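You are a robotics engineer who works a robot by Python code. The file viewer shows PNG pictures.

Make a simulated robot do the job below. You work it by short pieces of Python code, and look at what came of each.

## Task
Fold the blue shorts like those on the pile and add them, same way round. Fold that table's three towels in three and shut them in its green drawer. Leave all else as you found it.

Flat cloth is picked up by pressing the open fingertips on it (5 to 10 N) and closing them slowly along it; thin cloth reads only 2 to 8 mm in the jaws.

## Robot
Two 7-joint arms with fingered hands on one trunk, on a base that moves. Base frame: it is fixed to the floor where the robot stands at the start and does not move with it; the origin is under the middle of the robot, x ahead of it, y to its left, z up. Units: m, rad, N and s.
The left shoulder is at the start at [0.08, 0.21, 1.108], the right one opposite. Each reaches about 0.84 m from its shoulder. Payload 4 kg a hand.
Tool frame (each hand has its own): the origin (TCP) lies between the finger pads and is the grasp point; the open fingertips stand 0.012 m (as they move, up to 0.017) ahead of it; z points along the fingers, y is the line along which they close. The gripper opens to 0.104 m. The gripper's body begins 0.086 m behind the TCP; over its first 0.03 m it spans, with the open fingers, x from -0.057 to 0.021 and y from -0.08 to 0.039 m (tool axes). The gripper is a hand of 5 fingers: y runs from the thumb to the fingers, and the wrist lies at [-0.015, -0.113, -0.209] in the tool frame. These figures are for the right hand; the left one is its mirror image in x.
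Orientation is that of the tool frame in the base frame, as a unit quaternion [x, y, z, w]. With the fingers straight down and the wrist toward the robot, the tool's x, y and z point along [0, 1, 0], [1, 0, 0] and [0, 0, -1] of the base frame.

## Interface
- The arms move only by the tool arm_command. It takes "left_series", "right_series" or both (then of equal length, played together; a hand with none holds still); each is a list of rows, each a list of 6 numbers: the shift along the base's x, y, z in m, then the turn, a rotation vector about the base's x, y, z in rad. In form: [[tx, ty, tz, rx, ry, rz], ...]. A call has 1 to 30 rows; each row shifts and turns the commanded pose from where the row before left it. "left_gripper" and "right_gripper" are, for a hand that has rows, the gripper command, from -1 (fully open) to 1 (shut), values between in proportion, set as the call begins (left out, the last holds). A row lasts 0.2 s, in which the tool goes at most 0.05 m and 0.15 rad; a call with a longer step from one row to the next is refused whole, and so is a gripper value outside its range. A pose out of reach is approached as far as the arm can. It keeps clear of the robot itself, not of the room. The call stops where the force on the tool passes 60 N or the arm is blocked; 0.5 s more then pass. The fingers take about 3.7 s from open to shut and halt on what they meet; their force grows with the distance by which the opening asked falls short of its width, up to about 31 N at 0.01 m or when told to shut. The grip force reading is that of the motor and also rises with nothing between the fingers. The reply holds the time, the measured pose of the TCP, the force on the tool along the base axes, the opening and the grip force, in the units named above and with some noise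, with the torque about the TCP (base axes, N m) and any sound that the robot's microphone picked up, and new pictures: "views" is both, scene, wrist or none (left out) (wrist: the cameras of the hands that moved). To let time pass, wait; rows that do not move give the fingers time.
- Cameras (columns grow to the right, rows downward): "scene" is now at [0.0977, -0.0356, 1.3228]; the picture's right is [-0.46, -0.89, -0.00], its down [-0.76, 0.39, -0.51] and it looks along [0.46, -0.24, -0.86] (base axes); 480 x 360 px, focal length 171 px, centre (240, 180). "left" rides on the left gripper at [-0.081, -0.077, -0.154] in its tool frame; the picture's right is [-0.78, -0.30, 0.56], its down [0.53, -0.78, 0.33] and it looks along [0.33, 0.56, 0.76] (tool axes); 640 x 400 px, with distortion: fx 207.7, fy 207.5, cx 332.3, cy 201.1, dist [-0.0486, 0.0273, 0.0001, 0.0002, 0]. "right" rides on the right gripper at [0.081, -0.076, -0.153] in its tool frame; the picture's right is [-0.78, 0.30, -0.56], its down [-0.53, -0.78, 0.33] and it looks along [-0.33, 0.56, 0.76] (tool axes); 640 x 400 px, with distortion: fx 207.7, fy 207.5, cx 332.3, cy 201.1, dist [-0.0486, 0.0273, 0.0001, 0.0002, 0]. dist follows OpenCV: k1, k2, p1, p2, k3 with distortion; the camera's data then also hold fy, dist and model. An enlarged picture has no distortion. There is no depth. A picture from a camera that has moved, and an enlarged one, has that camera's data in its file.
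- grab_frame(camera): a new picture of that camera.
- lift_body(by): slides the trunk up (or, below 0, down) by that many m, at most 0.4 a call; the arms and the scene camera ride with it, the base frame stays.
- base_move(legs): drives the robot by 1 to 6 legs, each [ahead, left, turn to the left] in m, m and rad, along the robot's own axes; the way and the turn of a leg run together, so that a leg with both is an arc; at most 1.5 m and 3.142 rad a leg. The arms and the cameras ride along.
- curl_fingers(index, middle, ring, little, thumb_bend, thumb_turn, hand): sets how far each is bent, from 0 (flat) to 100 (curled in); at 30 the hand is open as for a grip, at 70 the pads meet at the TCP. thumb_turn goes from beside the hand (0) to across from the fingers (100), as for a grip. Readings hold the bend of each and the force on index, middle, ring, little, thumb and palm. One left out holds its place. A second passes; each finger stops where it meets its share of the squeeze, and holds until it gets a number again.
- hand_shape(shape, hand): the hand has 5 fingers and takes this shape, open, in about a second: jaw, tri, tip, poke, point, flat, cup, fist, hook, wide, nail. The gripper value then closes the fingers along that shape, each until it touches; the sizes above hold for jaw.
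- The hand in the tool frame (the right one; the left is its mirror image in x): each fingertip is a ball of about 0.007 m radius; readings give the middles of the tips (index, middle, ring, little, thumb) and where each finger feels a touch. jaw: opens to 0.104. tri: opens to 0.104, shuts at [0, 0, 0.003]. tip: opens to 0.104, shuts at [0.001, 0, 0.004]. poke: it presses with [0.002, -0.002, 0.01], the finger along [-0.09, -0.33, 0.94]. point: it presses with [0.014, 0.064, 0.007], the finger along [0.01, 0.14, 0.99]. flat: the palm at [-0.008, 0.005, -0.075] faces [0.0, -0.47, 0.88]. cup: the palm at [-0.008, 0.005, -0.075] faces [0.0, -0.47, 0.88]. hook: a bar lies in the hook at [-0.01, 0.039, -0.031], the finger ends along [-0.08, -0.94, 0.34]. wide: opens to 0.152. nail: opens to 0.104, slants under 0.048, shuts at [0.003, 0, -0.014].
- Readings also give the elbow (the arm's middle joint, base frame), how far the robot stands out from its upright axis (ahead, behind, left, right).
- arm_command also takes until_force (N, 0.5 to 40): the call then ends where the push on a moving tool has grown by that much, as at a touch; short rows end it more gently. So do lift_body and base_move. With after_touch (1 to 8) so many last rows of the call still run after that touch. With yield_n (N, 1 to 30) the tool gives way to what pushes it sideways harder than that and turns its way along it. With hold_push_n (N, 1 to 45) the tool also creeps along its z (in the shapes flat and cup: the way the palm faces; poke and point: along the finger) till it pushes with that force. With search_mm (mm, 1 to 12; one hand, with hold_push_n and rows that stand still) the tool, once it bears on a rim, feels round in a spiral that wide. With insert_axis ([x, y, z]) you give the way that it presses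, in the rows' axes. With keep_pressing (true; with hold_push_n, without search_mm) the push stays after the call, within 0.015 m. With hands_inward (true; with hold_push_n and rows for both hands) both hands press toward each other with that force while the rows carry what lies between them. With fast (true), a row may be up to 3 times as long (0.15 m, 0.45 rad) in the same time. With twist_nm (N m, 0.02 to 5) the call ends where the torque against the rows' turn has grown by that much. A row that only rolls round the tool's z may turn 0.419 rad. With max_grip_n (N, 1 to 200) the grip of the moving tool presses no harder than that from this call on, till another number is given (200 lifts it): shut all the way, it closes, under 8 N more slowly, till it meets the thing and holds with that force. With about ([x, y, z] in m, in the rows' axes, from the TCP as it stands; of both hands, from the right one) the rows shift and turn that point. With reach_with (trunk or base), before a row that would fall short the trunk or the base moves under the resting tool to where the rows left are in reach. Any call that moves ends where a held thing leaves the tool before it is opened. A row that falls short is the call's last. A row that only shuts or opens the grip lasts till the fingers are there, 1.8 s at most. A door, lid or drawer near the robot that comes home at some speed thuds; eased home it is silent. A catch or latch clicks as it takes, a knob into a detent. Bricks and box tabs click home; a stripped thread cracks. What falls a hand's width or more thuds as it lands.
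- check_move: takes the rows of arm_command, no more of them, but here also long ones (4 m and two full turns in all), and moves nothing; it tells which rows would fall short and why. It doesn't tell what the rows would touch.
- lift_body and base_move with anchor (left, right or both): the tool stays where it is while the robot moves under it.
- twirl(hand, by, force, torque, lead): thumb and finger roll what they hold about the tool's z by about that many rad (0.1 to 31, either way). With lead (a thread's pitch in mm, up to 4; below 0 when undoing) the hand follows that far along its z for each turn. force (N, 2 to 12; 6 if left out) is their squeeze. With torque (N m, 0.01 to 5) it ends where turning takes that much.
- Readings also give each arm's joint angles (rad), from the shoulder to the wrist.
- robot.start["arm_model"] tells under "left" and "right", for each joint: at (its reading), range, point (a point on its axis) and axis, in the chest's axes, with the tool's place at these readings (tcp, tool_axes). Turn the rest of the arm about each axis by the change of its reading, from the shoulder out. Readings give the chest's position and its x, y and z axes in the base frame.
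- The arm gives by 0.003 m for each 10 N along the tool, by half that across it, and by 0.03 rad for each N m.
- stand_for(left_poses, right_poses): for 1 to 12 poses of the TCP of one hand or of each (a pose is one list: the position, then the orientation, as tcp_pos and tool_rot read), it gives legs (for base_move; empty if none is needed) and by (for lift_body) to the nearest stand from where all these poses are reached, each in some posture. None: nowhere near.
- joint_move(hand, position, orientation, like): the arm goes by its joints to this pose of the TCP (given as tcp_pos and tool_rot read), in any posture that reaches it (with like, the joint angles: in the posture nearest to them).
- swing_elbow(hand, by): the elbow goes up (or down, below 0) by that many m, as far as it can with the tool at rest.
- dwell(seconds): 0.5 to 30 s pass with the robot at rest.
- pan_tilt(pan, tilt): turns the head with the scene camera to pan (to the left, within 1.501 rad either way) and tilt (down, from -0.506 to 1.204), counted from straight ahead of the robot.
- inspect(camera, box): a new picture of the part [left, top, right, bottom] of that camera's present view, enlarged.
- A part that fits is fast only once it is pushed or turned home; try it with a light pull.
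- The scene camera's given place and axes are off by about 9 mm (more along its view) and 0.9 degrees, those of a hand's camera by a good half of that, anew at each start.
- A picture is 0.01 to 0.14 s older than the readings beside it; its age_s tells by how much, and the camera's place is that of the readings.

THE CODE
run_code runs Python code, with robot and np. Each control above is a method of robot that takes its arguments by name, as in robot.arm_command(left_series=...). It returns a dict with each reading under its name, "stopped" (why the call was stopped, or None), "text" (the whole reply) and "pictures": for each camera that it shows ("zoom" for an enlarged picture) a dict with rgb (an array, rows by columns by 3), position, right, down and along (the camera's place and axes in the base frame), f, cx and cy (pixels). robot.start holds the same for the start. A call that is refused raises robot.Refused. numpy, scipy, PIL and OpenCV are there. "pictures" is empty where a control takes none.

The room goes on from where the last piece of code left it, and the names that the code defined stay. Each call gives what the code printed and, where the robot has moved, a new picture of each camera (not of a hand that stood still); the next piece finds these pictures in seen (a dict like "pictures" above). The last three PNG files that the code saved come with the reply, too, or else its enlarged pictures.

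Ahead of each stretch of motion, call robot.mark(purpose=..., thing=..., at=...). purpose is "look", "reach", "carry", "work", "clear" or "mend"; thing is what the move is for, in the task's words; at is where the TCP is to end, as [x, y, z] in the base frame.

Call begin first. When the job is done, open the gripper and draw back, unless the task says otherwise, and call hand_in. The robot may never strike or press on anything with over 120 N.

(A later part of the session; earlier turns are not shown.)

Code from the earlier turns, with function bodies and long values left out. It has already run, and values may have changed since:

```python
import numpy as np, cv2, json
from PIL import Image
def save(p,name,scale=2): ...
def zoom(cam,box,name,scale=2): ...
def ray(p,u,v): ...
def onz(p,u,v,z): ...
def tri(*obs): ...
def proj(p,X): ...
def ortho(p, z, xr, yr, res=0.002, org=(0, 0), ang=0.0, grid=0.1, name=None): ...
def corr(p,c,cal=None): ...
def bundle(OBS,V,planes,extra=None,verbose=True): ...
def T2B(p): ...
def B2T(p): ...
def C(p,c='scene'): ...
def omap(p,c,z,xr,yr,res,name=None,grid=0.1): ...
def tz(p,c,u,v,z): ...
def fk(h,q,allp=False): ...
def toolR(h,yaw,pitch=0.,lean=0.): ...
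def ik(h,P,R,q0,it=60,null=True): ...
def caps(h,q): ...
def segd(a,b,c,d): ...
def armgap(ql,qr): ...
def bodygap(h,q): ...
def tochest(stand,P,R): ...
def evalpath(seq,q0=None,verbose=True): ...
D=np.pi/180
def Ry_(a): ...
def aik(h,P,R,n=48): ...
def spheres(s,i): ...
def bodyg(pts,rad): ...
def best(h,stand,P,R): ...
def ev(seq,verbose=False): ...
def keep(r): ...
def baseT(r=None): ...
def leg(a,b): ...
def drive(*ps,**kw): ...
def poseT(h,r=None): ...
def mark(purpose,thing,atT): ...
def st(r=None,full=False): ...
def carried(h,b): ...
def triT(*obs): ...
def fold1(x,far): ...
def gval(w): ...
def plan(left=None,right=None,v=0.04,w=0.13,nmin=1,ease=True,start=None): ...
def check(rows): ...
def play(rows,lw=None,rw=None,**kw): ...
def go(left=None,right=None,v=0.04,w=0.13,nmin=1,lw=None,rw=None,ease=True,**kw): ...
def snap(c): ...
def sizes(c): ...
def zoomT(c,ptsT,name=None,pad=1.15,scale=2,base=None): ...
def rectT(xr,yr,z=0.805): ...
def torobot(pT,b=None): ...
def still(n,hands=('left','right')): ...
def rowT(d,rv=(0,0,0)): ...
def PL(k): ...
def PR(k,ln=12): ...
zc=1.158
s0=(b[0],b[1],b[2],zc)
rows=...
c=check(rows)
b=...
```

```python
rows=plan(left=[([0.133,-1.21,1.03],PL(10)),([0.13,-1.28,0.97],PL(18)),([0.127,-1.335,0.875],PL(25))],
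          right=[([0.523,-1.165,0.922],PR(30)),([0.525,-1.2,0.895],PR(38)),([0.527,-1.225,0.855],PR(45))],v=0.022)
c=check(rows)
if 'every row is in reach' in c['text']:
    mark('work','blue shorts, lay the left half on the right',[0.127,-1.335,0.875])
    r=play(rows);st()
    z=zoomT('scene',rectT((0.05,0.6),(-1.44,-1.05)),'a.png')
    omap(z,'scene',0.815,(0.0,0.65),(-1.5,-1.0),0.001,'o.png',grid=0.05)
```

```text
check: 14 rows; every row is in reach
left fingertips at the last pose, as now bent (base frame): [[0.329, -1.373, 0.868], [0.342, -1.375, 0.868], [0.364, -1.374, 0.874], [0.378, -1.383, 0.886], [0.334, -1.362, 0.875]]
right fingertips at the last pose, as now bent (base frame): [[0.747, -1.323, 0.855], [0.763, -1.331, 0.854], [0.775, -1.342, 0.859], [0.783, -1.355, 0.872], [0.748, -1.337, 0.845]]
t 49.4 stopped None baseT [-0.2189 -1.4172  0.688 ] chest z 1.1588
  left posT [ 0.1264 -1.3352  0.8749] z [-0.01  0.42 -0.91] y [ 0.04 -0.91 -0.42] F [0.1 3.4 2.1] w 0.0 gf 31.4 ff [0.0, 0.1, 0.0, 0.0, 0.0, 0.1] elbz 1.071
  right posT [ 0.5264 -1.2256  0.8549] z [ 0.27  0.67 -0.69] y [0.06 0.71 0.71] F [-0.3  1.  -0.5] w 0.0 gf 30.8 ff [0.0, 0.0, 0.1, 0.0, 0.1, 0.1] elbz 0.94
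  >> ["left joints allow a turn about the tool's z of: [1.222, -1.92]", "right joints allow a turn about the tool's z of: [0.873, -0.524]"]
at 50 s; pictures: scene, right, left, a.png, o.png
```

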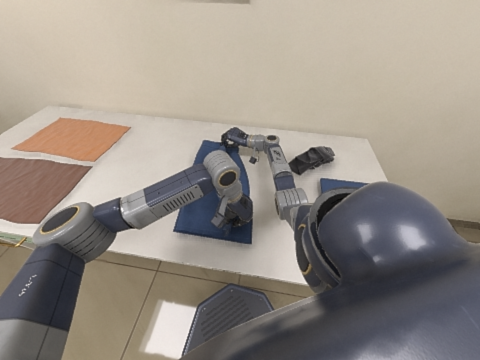

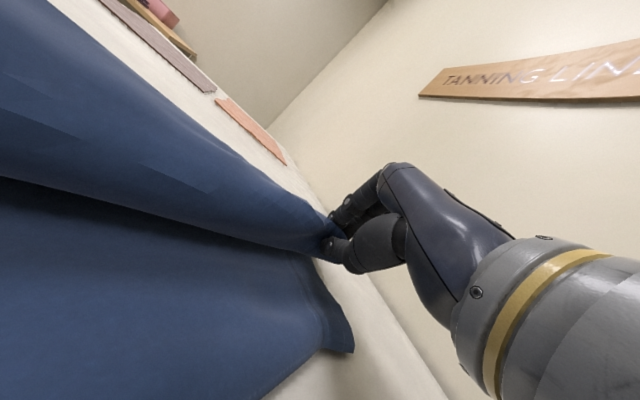

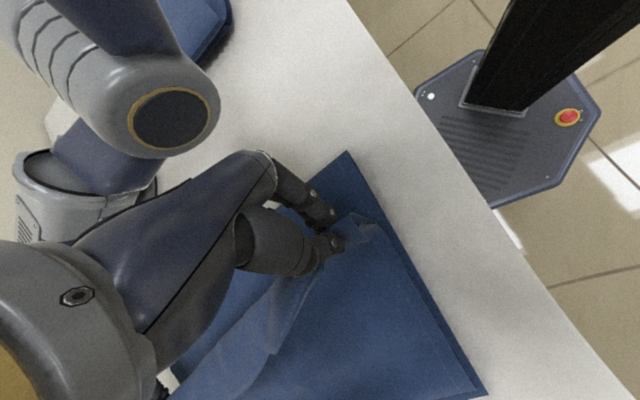

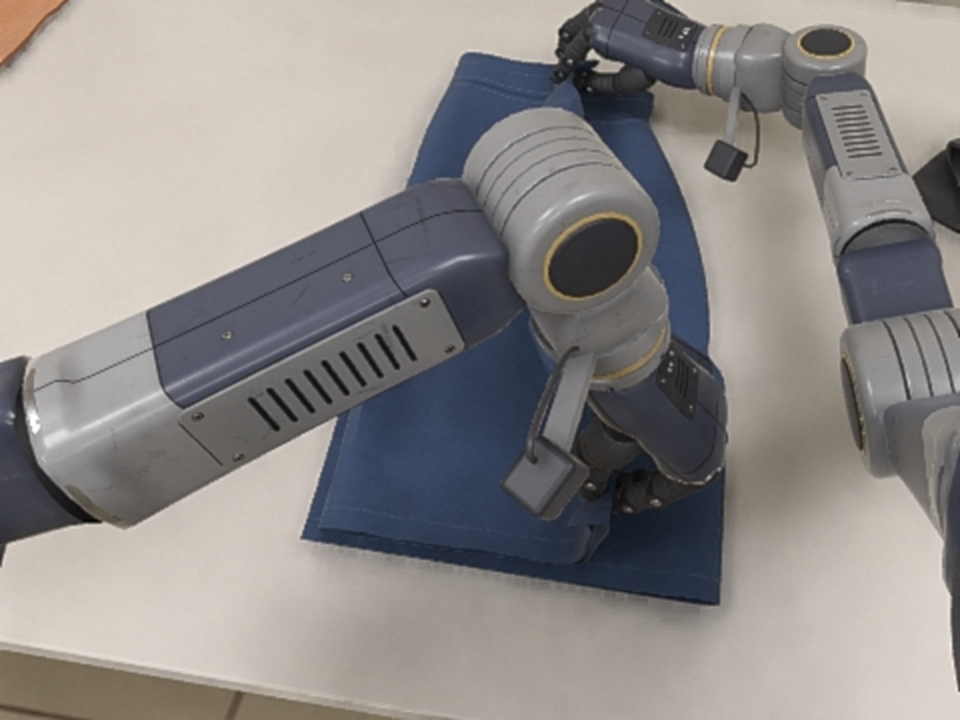

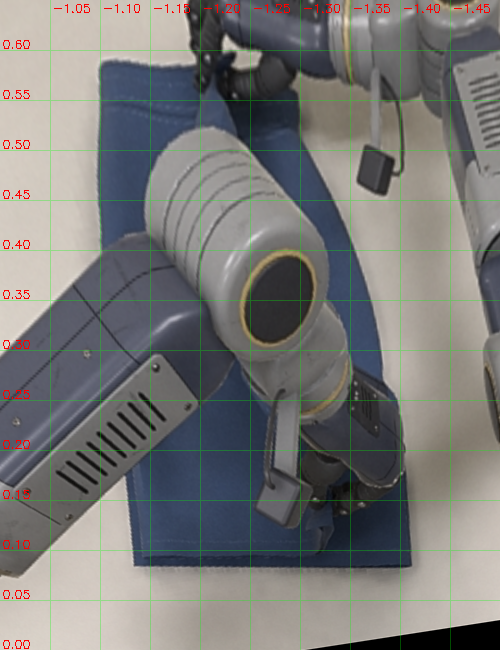

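```python
mark('work','blue shorts, lay the left half on the right',[0.12,-1.343,0.836])
r=go(left=[([0.119,-1.343,0.836],PL(25))],right=[([0.524,-1.23,0.842],PR(42))],v=0.012)
mark('clear','blue shorts',[0.12,-1.40,0.86])
r=keep(robot.arm_command(**still(5),left_gripper=gval(0.04),right_gripper=gval(0.035)))
st()
zoom('left',[240,130,440,320],'a.png',1.2);zoom('right',[240,150,440,370],'b.png',1.2);
```

```text
t 53.4 stopped None baseT [-0.2189 -1.4172  0.688 ] chest z 1.1588
  left posT [ 0.1192 -1.3433  0.8362] z [-0.02  0.43 -0.9 ] y [ 0.03 -0.9  -0.43] F [1.7 1.9 2.5] w 0.0395 gf 0.1 ff [0.1, 0.1, 0.1, 0.0, 0.0, 0.1] elbz 1.051
  right posT [ 0.5241 -1.23    0.8427] z [ 0.26  0.64 -0.72] y [0.07 0.74 0.67] F [0.6 0.2 0.6] w 0.0356 gf 0.1 ff [0.0, 0.0, 0.0, 0.0, 0.0, 0.0] elbz 0.939
  >> ["left joints allow a turn about the tool's z of: [1.396, -2.269]", "right joints allow a turn about the tool's z of: [0.873, -0.524]"]
at 53 s; pictures: scene, right, left, a.png, b.png
```

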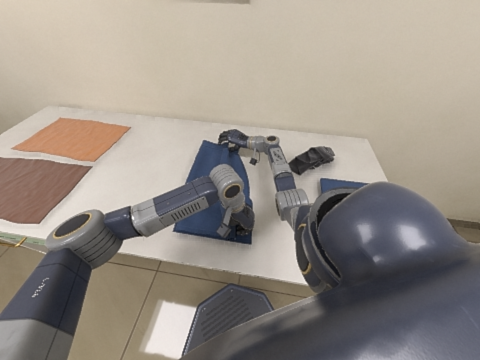

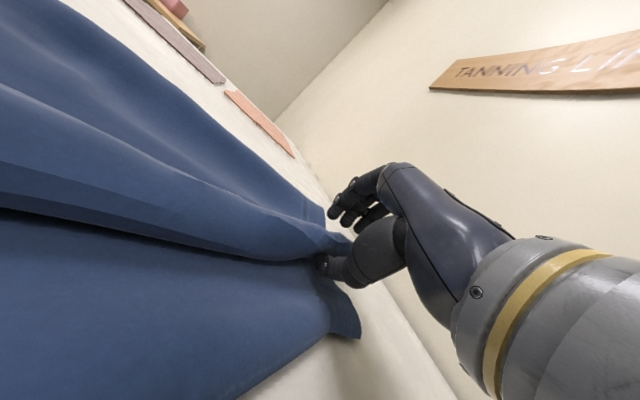

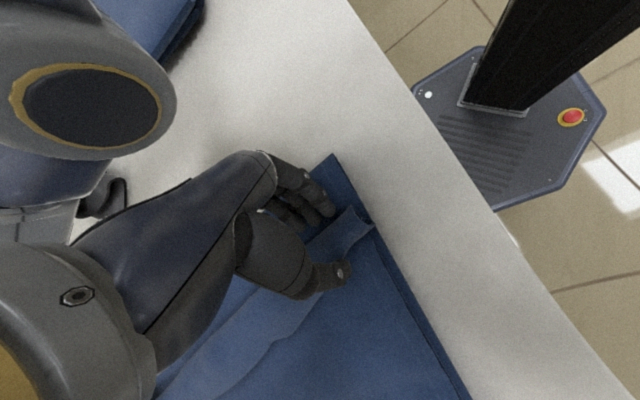

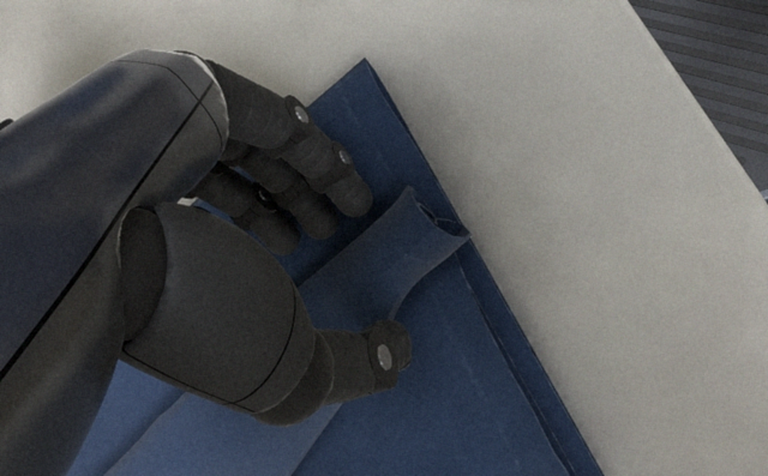

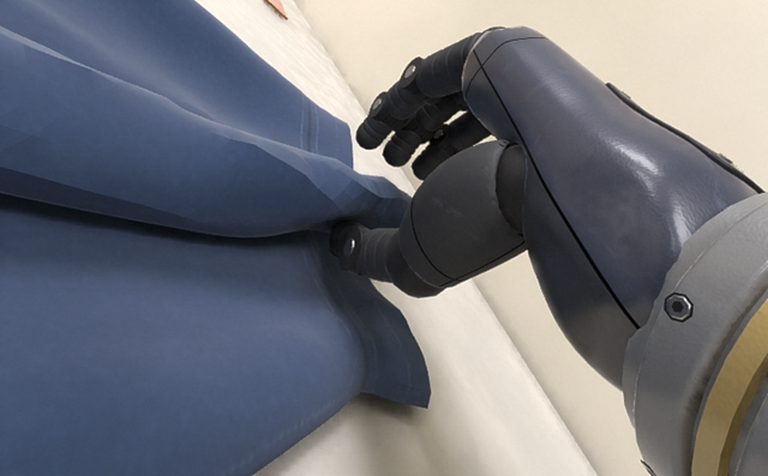

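```python
mark('reach','blue shorts, turned-back side seam',[0.19,-1.33,0.89])
rows=plan(left=[([0.122,-1.35,0.87],PL(18)),([0.18,-1.33,0.90],PL(0))],right=[([0.524,-1.255,0.868],PR(35,8)),([0.44,-1.27,0.90],PR(0,5))],v=0.03)
c=check(rows)
r=play(rows,lw=0.08,rw=0.08);st()
S6,L6,R6=snap('scene'),snap('left'),snap('right')
z=zoomT('scene',rectT((0.05,0.6),(-1.44,-1.05)),'a.png')
Image.fromarray(np.hstack([omap(p,c,0.825,(0.0,0.65),(-1.47,-1.03),0.001,grid=0.05) for p,c in ((z,'scene'),(L6,'left'),(R6,'right'))])).save('o.png')
```

```text
check: 7 rows; every row is in reach
left fingertips at the last pose, as now bent (base frame): [[0.38, -1.4, 0.896], [0.397, -1.402, 0.896], [0.412, -1.405, 0.9], [0.428, -1.41, 0.913], [0.394, -1.346, 0.897]]
right fingertips at the last pose, as now bent (base frame): [[0.658, -1.335, 0.895], [0.674, -1.339, 0.897], [0.689, -1.343, 0.902], [0.703, -1.345, 0.915], [0.651, -1.386, 0.897]]
t 56.0 stopped None baseT [-0.2189 -1.4172  0.688 ] chest z 1.159
  left posT [ 0.1798 -1.3296  0.8996] z [-0.  0. -1.] y [ 0.03 -1.   -0.  ] F [-0.7  0.8  1.2] w 0.0816 gf 0.1 ff [0.1, 0.0, 0.0, 0.1, 0.1, 0.0] elbz 1.042
  right posT [ 0.4409 -1.2689  0.9   ] z [ 0.09 -0.01 -1.  ] y [ 0.09  1.   -0.  ] F [0.5 0.3 0.8] w 0.0801 gf 0.0 ff [0.1, 0.0, 0.0, 0.1, 0.0, 0.0] elbz 0.983
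  >> ["left joints allow a turn about the tool's z of: [1.222, -3.84]", "right joints allow a turn about the tool's z of: [1.92, -1.222]"]
at 56 s; pictures: scene, right, left, a.png, o.png
```

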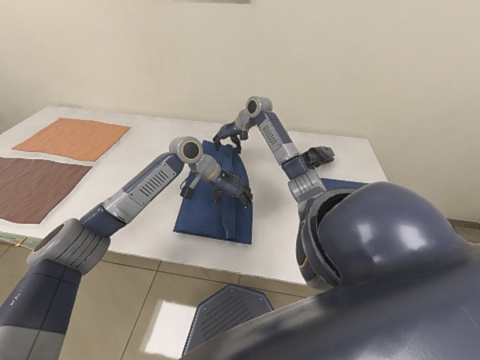

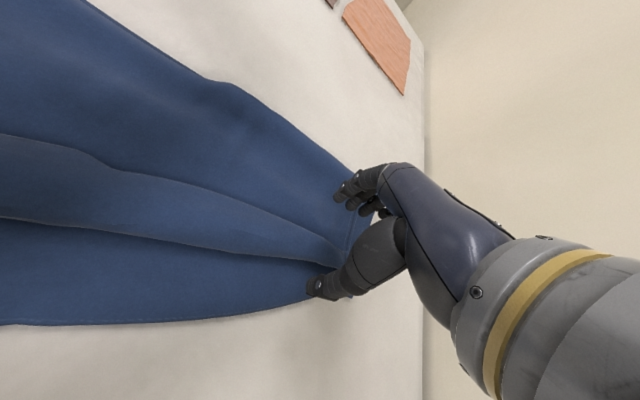

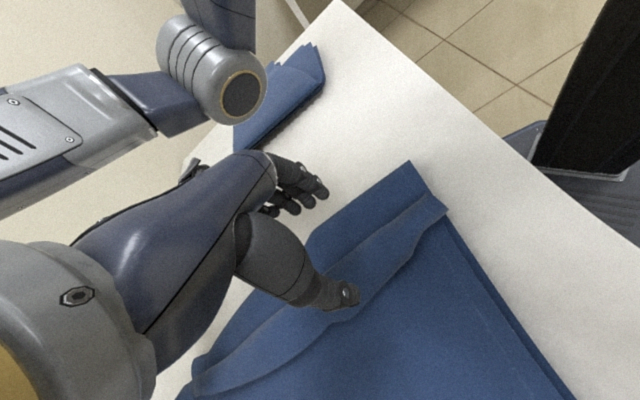

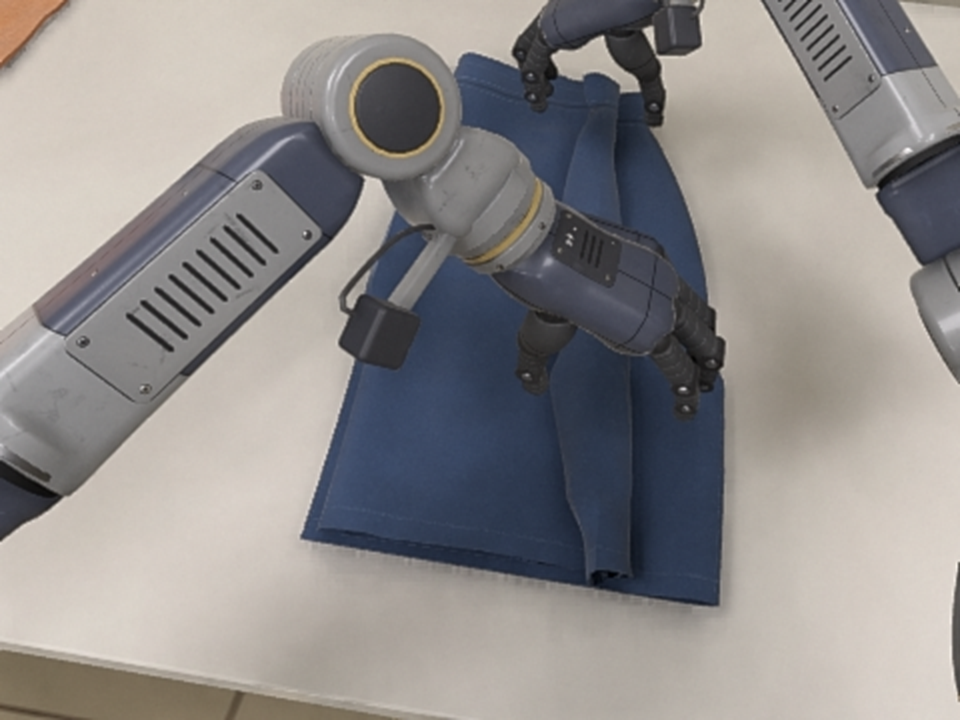

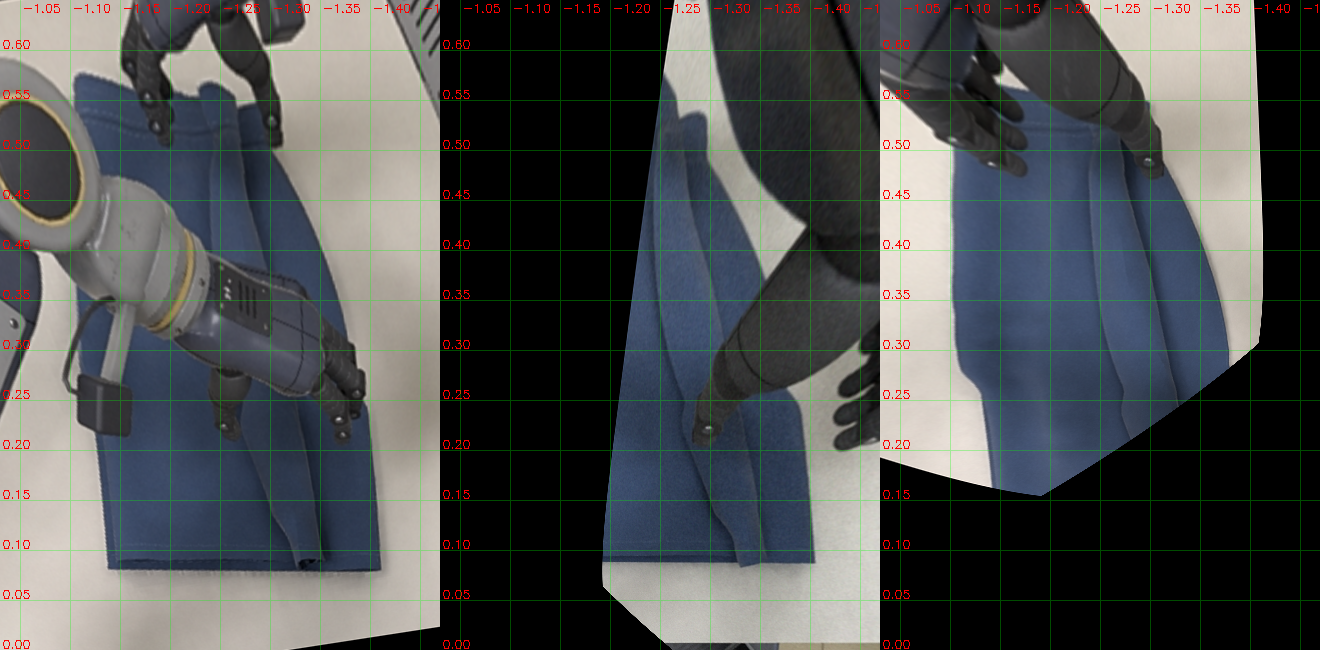

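```python
Zs6=z
za=zoom('left',[300,170,480,340],'a.png',1.5);zb=zoom('right',[0,100,200,250],'b.png',1.5)
print('notch',triT((L6,'left',1,329,323),(R6,'right',1,108,167)))
print('hem corner flap',triT((L6,'left',1,448,209),(Zs6,'scene',2,590,583)))
print('hem apex',triT((L6,'left',1,430,191),(Zs6,'scene',2,633,572)))
print('lower hem corner',triT((L6,'left',1,408,160),(Zs6,'scene',2,719,601)))
```

```text
notch (array([ 0.2552, -1.2743,  0.8216]), array([0.0014, 0.0014]))
hem corner flap (array([ 0.0827, -1.3294,  0.826 ]), array([0.0012, 0.0012]))
hem apex (array([ 0.0892, -1.354 ,  0.8332]), array([0.0012, 0.0012]))
lower hem corner (array([ 0.0874, -1.4111,  0.8155]), array([0.0008, 0.0008]))
at 56 s; pictures: a.png, b.png
```

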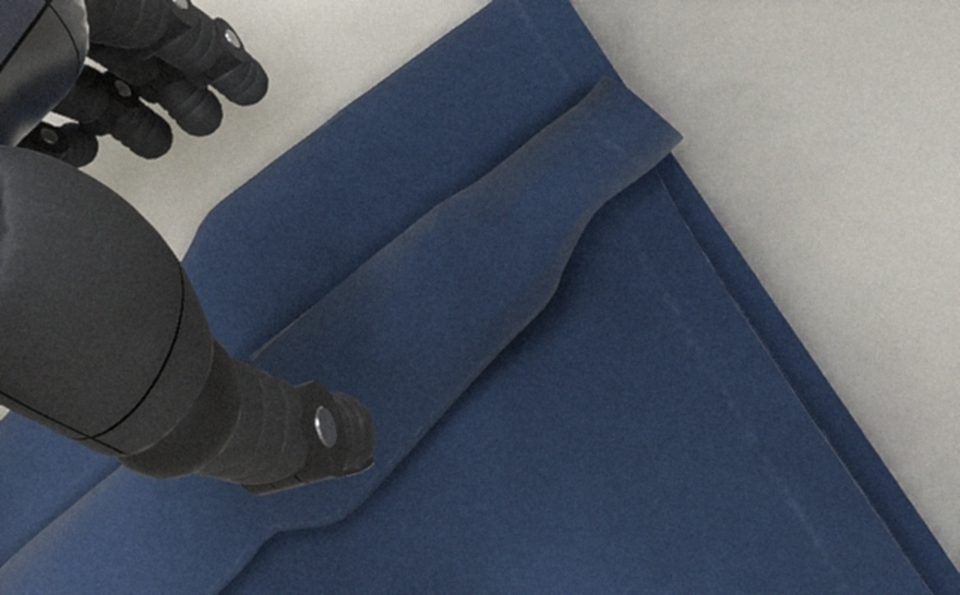

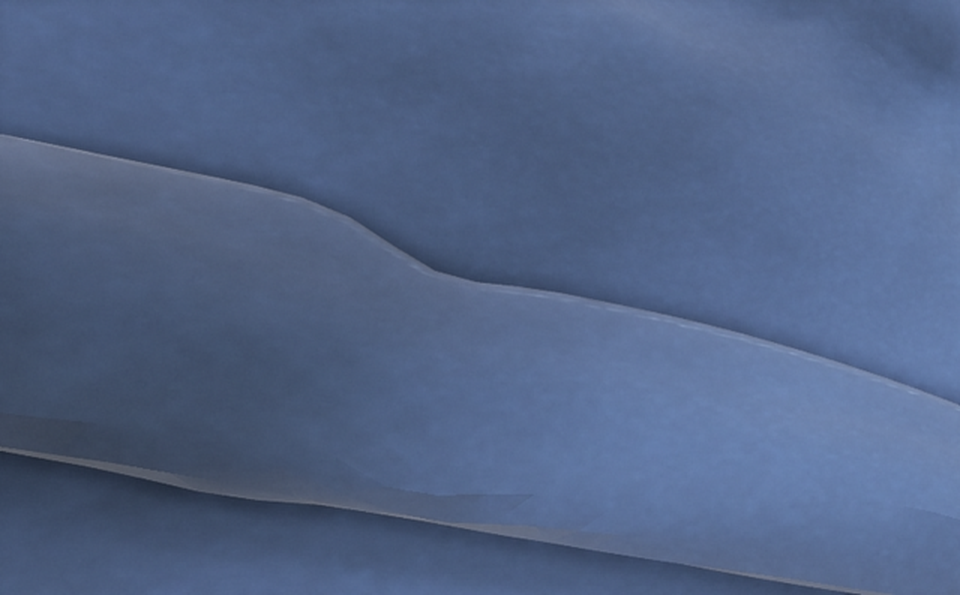

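```python
mark('work','blue shorts, brush the side seam flat',[0.17,-1.38,0.826])
r=go(left=[([0.17,-1.322,0.85],PL(0)),([0.17,-1.322,0.826],PL(0))],right=[([0.44,-1.268,0.85],PR(0,3)),([0.44,-1.268,0.827],PR(0,3))],v=0.025)
r=go(left=[([0.17,-1.385,0.826],PL(0))],right=[([0.44,-1.328,0.827],PR(0,3))],v=0.012)
st()
z=zoomT('scene',rectT((0.05,0.6),(-1.44,-1.05)),'a.png')
```

```text
t 59.1 stopped None baseT [-0.2189 -1.4172  0.688 ] chest z 1.1591
  left posT [ 0.1702 -1.3845  0.8267] z [-0.01 -0.   -1.  ] y [ 0.03 -1.    0.  ] F [ 0.8  3.6 -0.1] w 0.0819 gf 0.0 ff [0.0, 0.0, 0.0, 0.0, 0.0, 0.0] elbz 1.008
  right posT [ 0.4402 -1.3277  0.8271] z [ 0.05 -0.01 -1.  ] y [ 0.09  1.   -0.  ] F [-0.   1.9  1. ] w 0.0801 gf 0.1 ff [0.1, 0.0, 0.1, 0.0, 0.1, 0.0] elbz 0.949
  >> ["left joints allow a turn about the tool's z of: [1.047, -2.443]", "right joints allow a turn about the tool's z of: [2.094, -1.222]"]
at 60 s; pictures: scene, right, left, a.png
```

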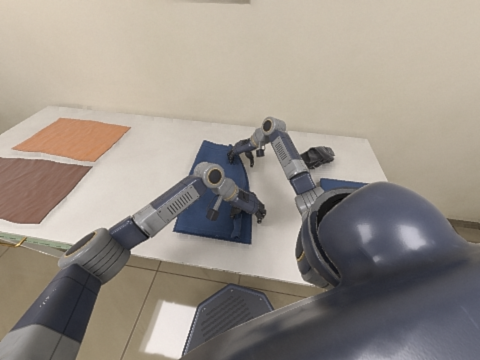

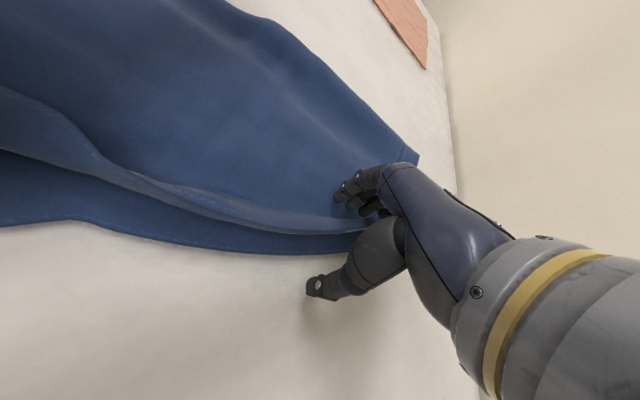

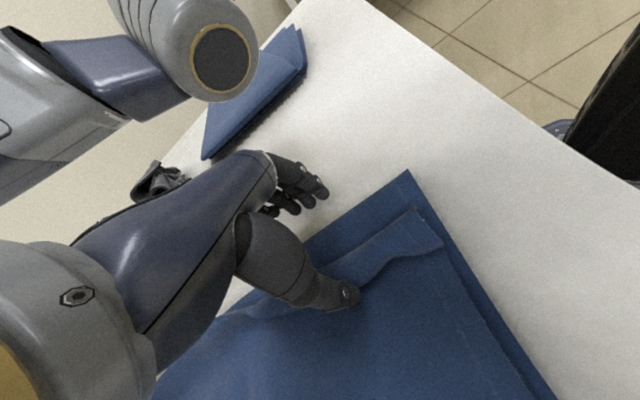

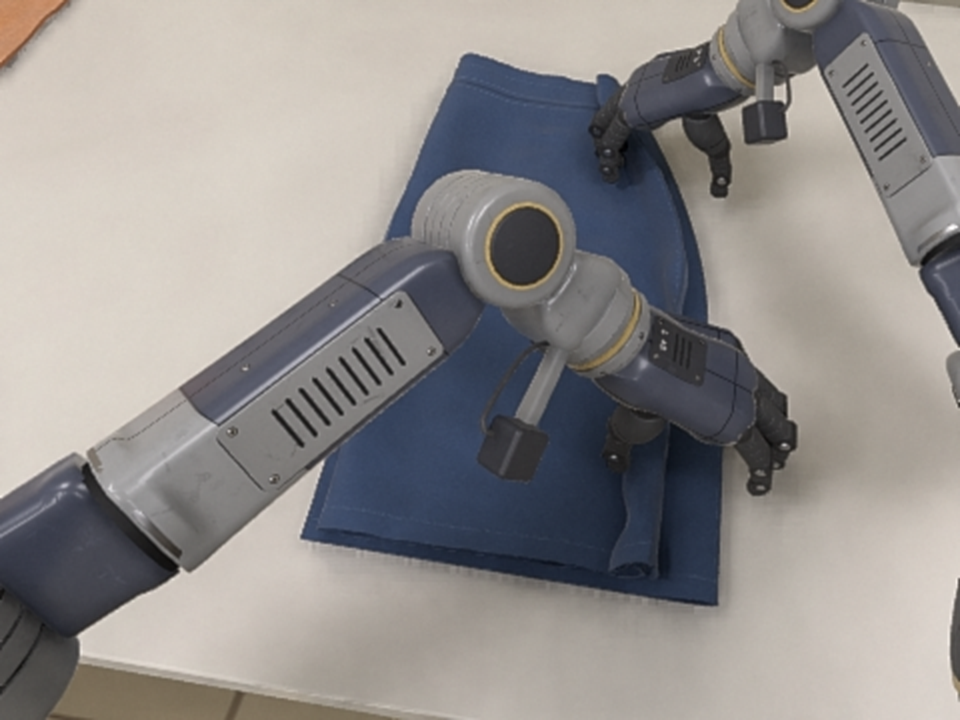

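```python
mark('work','blue shorts, brush the side seam flat',[0.16,-1.46,0.826])
r=go(left=[([0.165,-1.425,0.826],PL(0)),([0.16,-1.46,0.829],PL(0)),([0.16,-1.47,0.88],PL(0))],right=[([0.447,-1.36,0.827],PR(0,3)),([0.455,-1.385,0.83],PR(0,3)),([0.455,-1.39,0.88],PR(0,3))],v=0.013)
st()
z=zoomT('scene',rectT((0.05,0.6),(-1.44,-1.05)),'a.png')
```

```text
t 62.3 stopped None baseT [-0.2189 -1.4172  0.688 ] chest z 1.1593
  left posT [ 0.1598 -1.4703  0.8795] z [ 0. -0. -1.] y [ 0.03 -1.    0.  ] F [-0.7  0.9 -0.1] w 0.0819 gf 0.1 ff [0.0, 0.1, 0.0, 0.0, 0.0, 0.0] elbz 1.04
  right posT [ 0.4547 -1.3897  0.8802] z [ 0.05 -0.   -1.  ] y [0.08 1.   0.  ] F [ 0.2 -0.1 -1.2] w 0.0803 gf 0.0 ff [0.0, 0.0, 0.0, 0.1, 0.0, 0.1] elbz 0.968
  >> ["left joints allow a turn about the tool's z of: [1.047, -1.571]", "right joints allow a turn about the tool's z of: [0.873, -1.396]"]
at 62 s; pictures: scene, right, left, a.png
```

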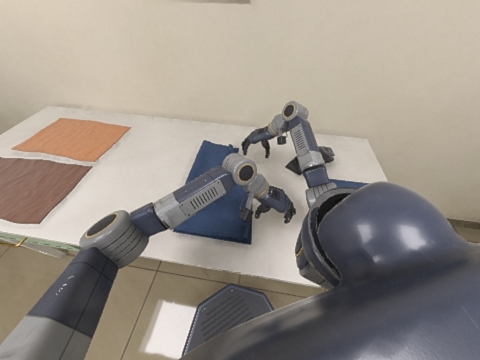

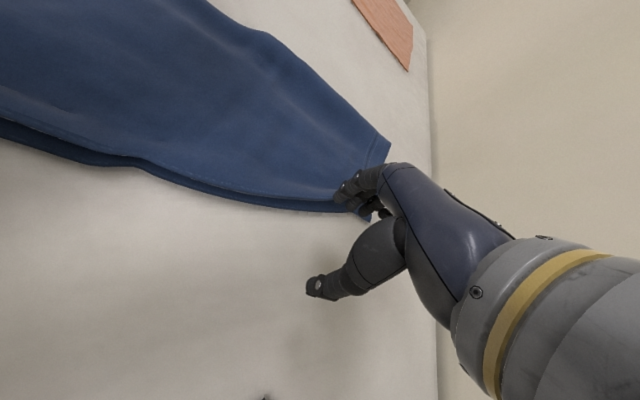

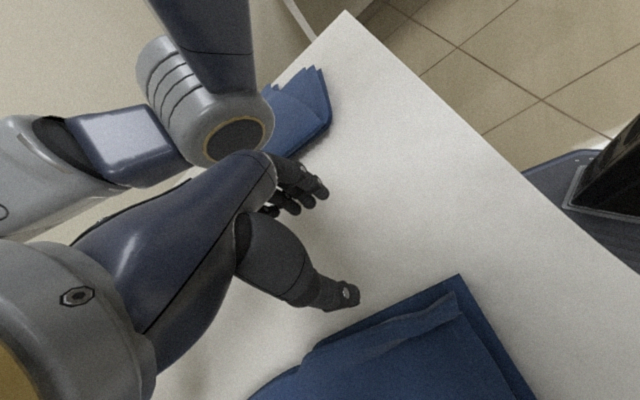

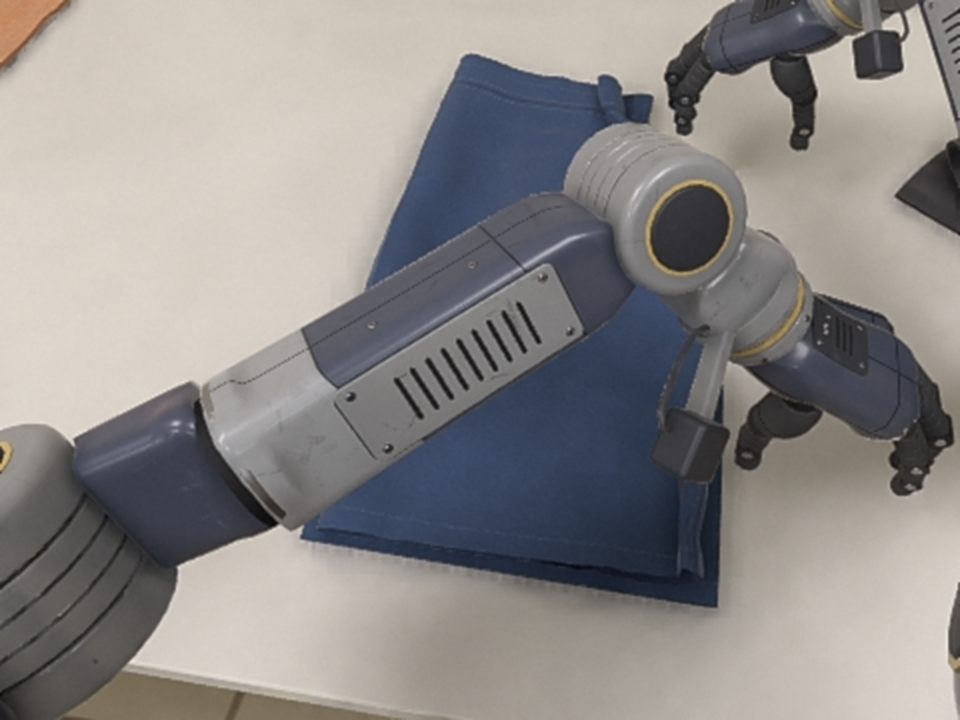

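```python
za=zoom('left',[330,250,510,390],'a.png',1.5)
zb=zoomT('scene',rectT((0.48,0.6),(-1.32,-1.2),0.82),'b.png')
zc_=zoomT('scene',rectT((0.06,0.2),(-1.43,-1.33),0.82),'c.png')
print(tz(z,'scene',598/2,90/2,0.825),tz(z,'scene',622/2,90/2,0.825),tz(z,'scene',652/2,97/2,0.806))
print(tz(z,'scene',680/2,570/2,0.822),tz(z,'scene',702/2,570/2,0.822),tz(z,'scene',718/2,605/2,0.806))
```

```text
[ 0.5445 -1.2456  0.825 ] [ 0.5484 -1.2681  0.825 ] [ 0.5649 -1.2948  0.806 ]
[ 0.1002 -1.3842  0.822 ] [ 0.1024 -1.3982  0.822 ] [ 0.0873 -1.4113  0.806 ]
at 62 s; pictures: a.png, b.png, c.png
```

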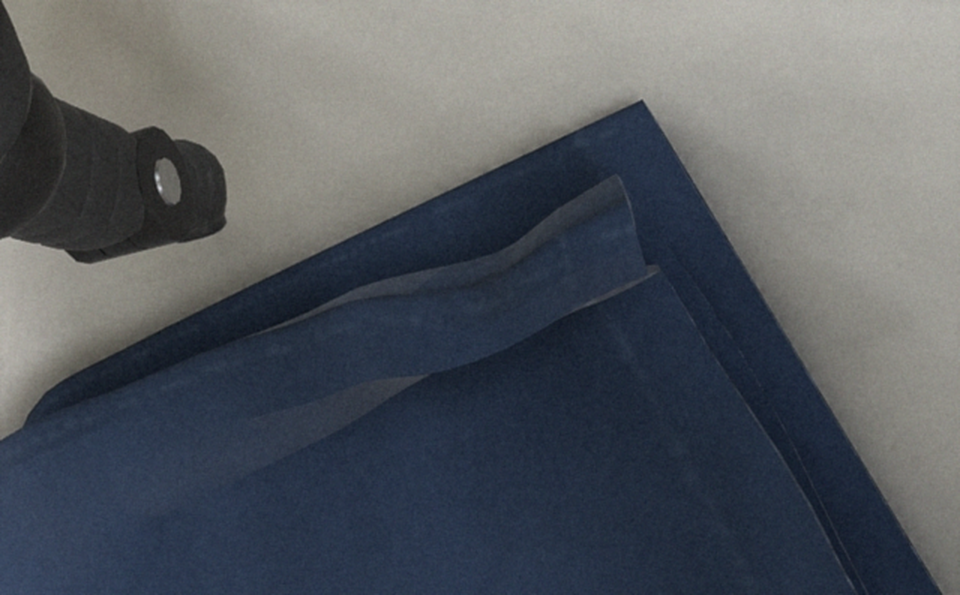

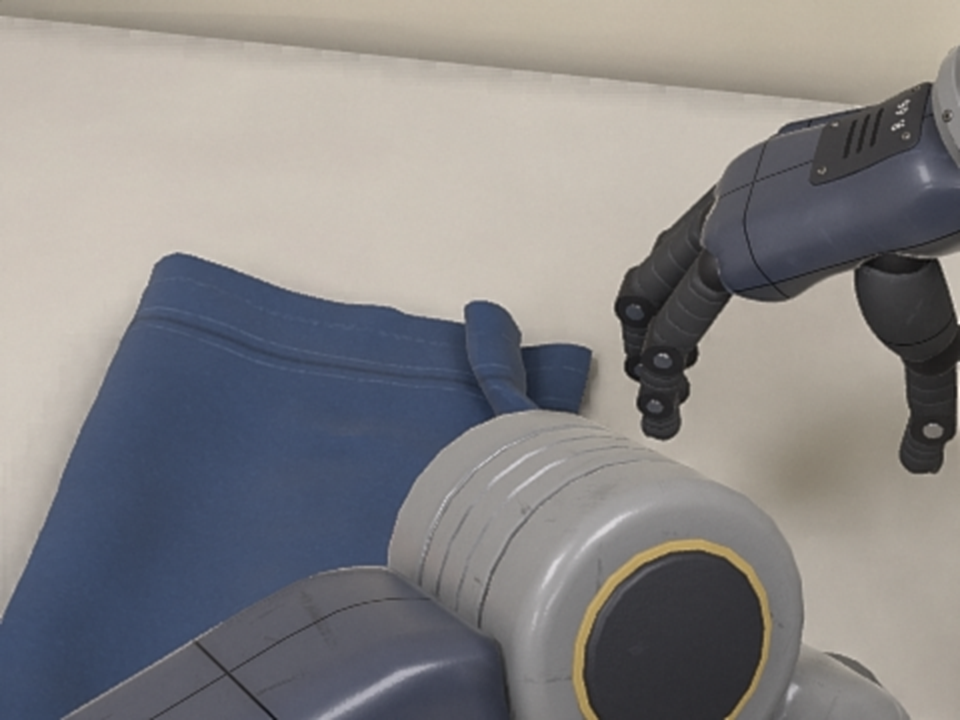

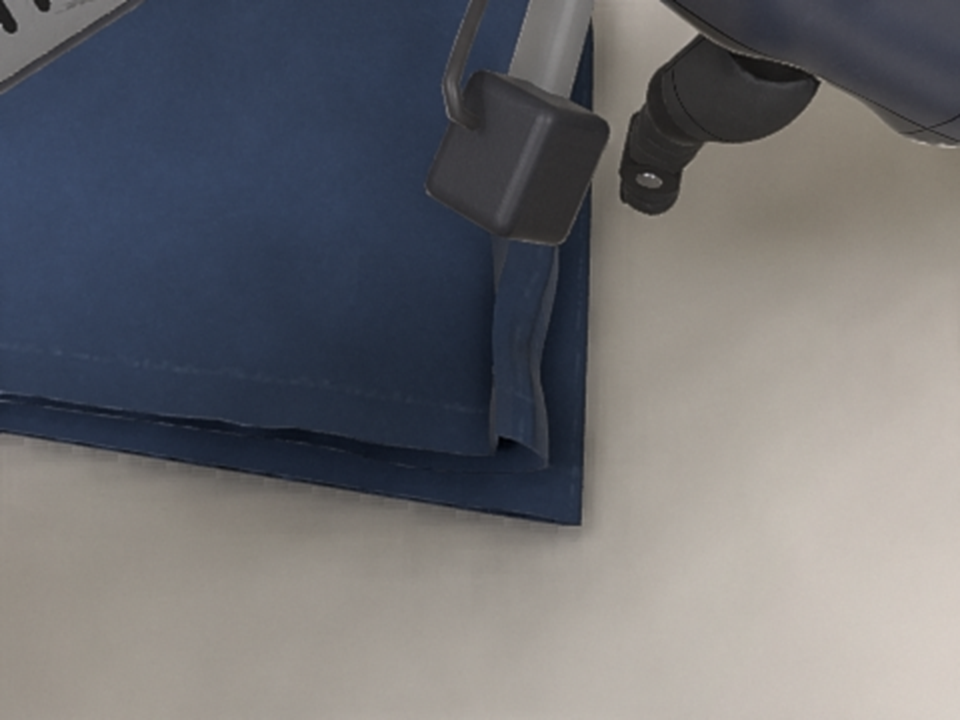

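```python
mark('work','blue shorts, smooth the waist and hem corners',[0.115,-1.47,0.823])
rows=plan(left=[([0.12,-1.415,0.86],PL(0)),([0.116,-1.405,0.823],PL(0))],right=[([0.535,-1.28,0.866],PR(0,9)),([0.541,-1.27,0.826],PR(0,9))],v=0.03)
c=check(rows)
if 'every row is in reach' in c['text']:
    play(rows)
    r=go(left=[([0.112,-1.445,0.822],PL(0)),([0.11,-1.475,0.823],PL(0)),([0.115,-1.48,0.87],PL(0))],right=[([0.543,-1.32,0.825],PR(0,9)),([0.545,-1.365,0.825],PR(0,9)),([0.53,-1.375,0.875],PR(0,9))],v=0.014)
    st()
    z=zoomT('scene',rectT((0.05,0.6),(-1.44,-1.05)),'a.png')
```

```text
check: 7 rows; every row is in reach
left fingertips at the last pose, as now bent (base frame): [[0.302, -1.482, 0.819], [0.318, -1.485, 0.819], [0.334, -1.488, 0.823], [0.35, -1.49, 0.839], [0.32, -1.389, 0.821]]
right fingertips at the last pose, as now bent (base frame): [[0.763, -1.333, 0.821], [0.779, -1.337, 0.823], [0.794, -1.341, 0.83], [0.807, -1.343, 0.847], [0.744, -1.426, 0.822]]
t 67.2 stopped None baseT [-0.2189 -1.4172  0.688 ] chest z 1.1582
  left posT [ 0.115  -1.4807  0.8701] z [ 0. -0. -1.] y [ 0.03 -1.    0.  ] F [-0.7  0.8 -0.7] w 0.0819 gf 0.0 ff [0.1, 0.1, 0.1, 0.1, 0.1, 0.0] elbz 1.022
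  right posT [ 0.53   -1.3752  0.8749] z [ 0.16 -0.01 -0.99] y [0.09 1.   0.  ] F [ 0.1  0.4 -2.3] w 0.0803 gf 0.0 ff [0.0, 0.0, 0.0, 0.1, 0.0, 0.1] elbz 1.003
  >> ["left joints allow a turn about the tool's z of: [1.571, -1.222]", "right joints allow a turn about the tool's z of: [1.047, -0.524]"]
at 67 s; pictures: scene, right, left, a.png
```

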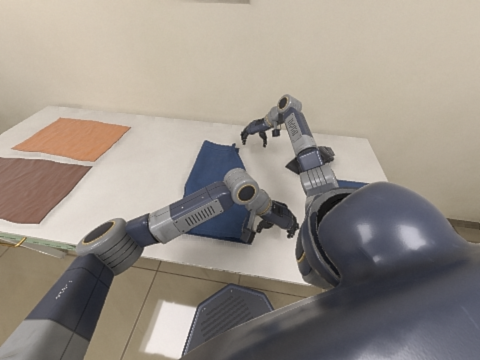

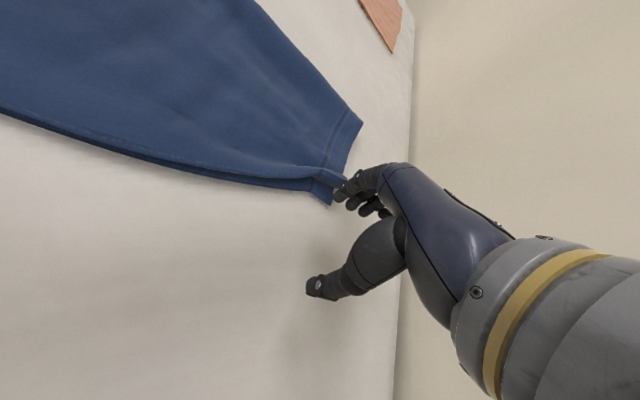

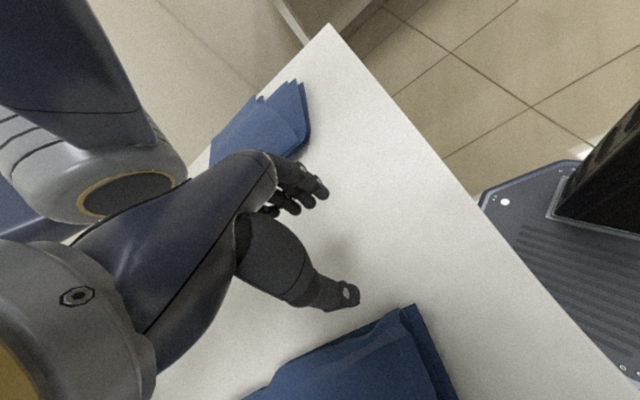

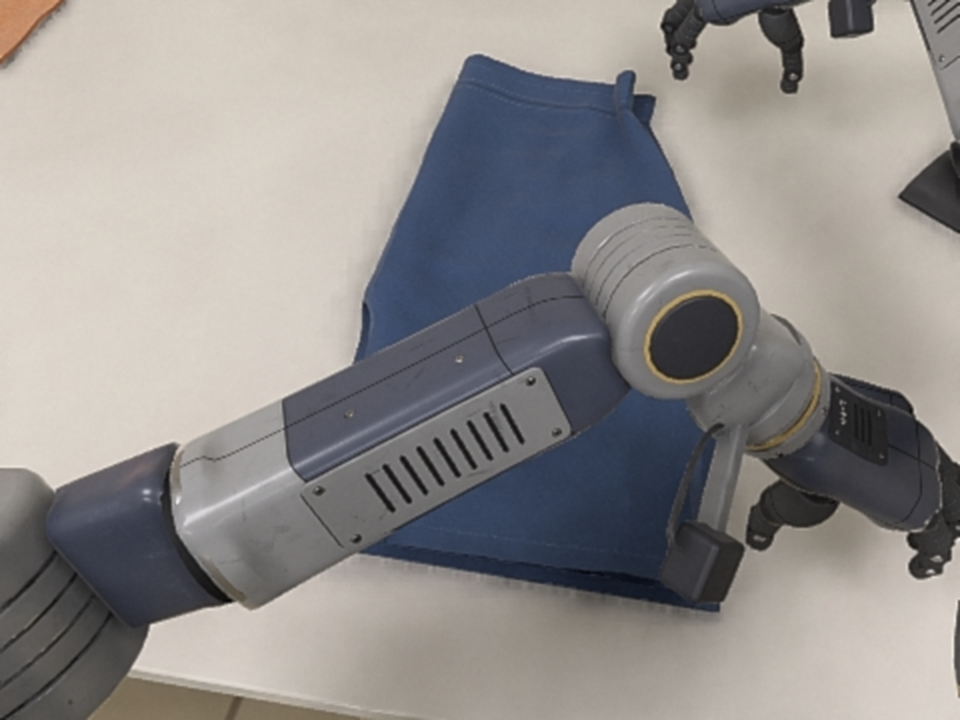

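```python
za=zoom('right',[270,130,390,220],'a.png',1.5)
zb=zoom('left',[310,280,470,400],'b.png',1.5)
zc_=zoomT('scene',rectT((0.48,0.6),(-1.32,-1.2),0.82),'c.png')
```

```text
at 67 s; pictures: a.png, b.png, c.png
```

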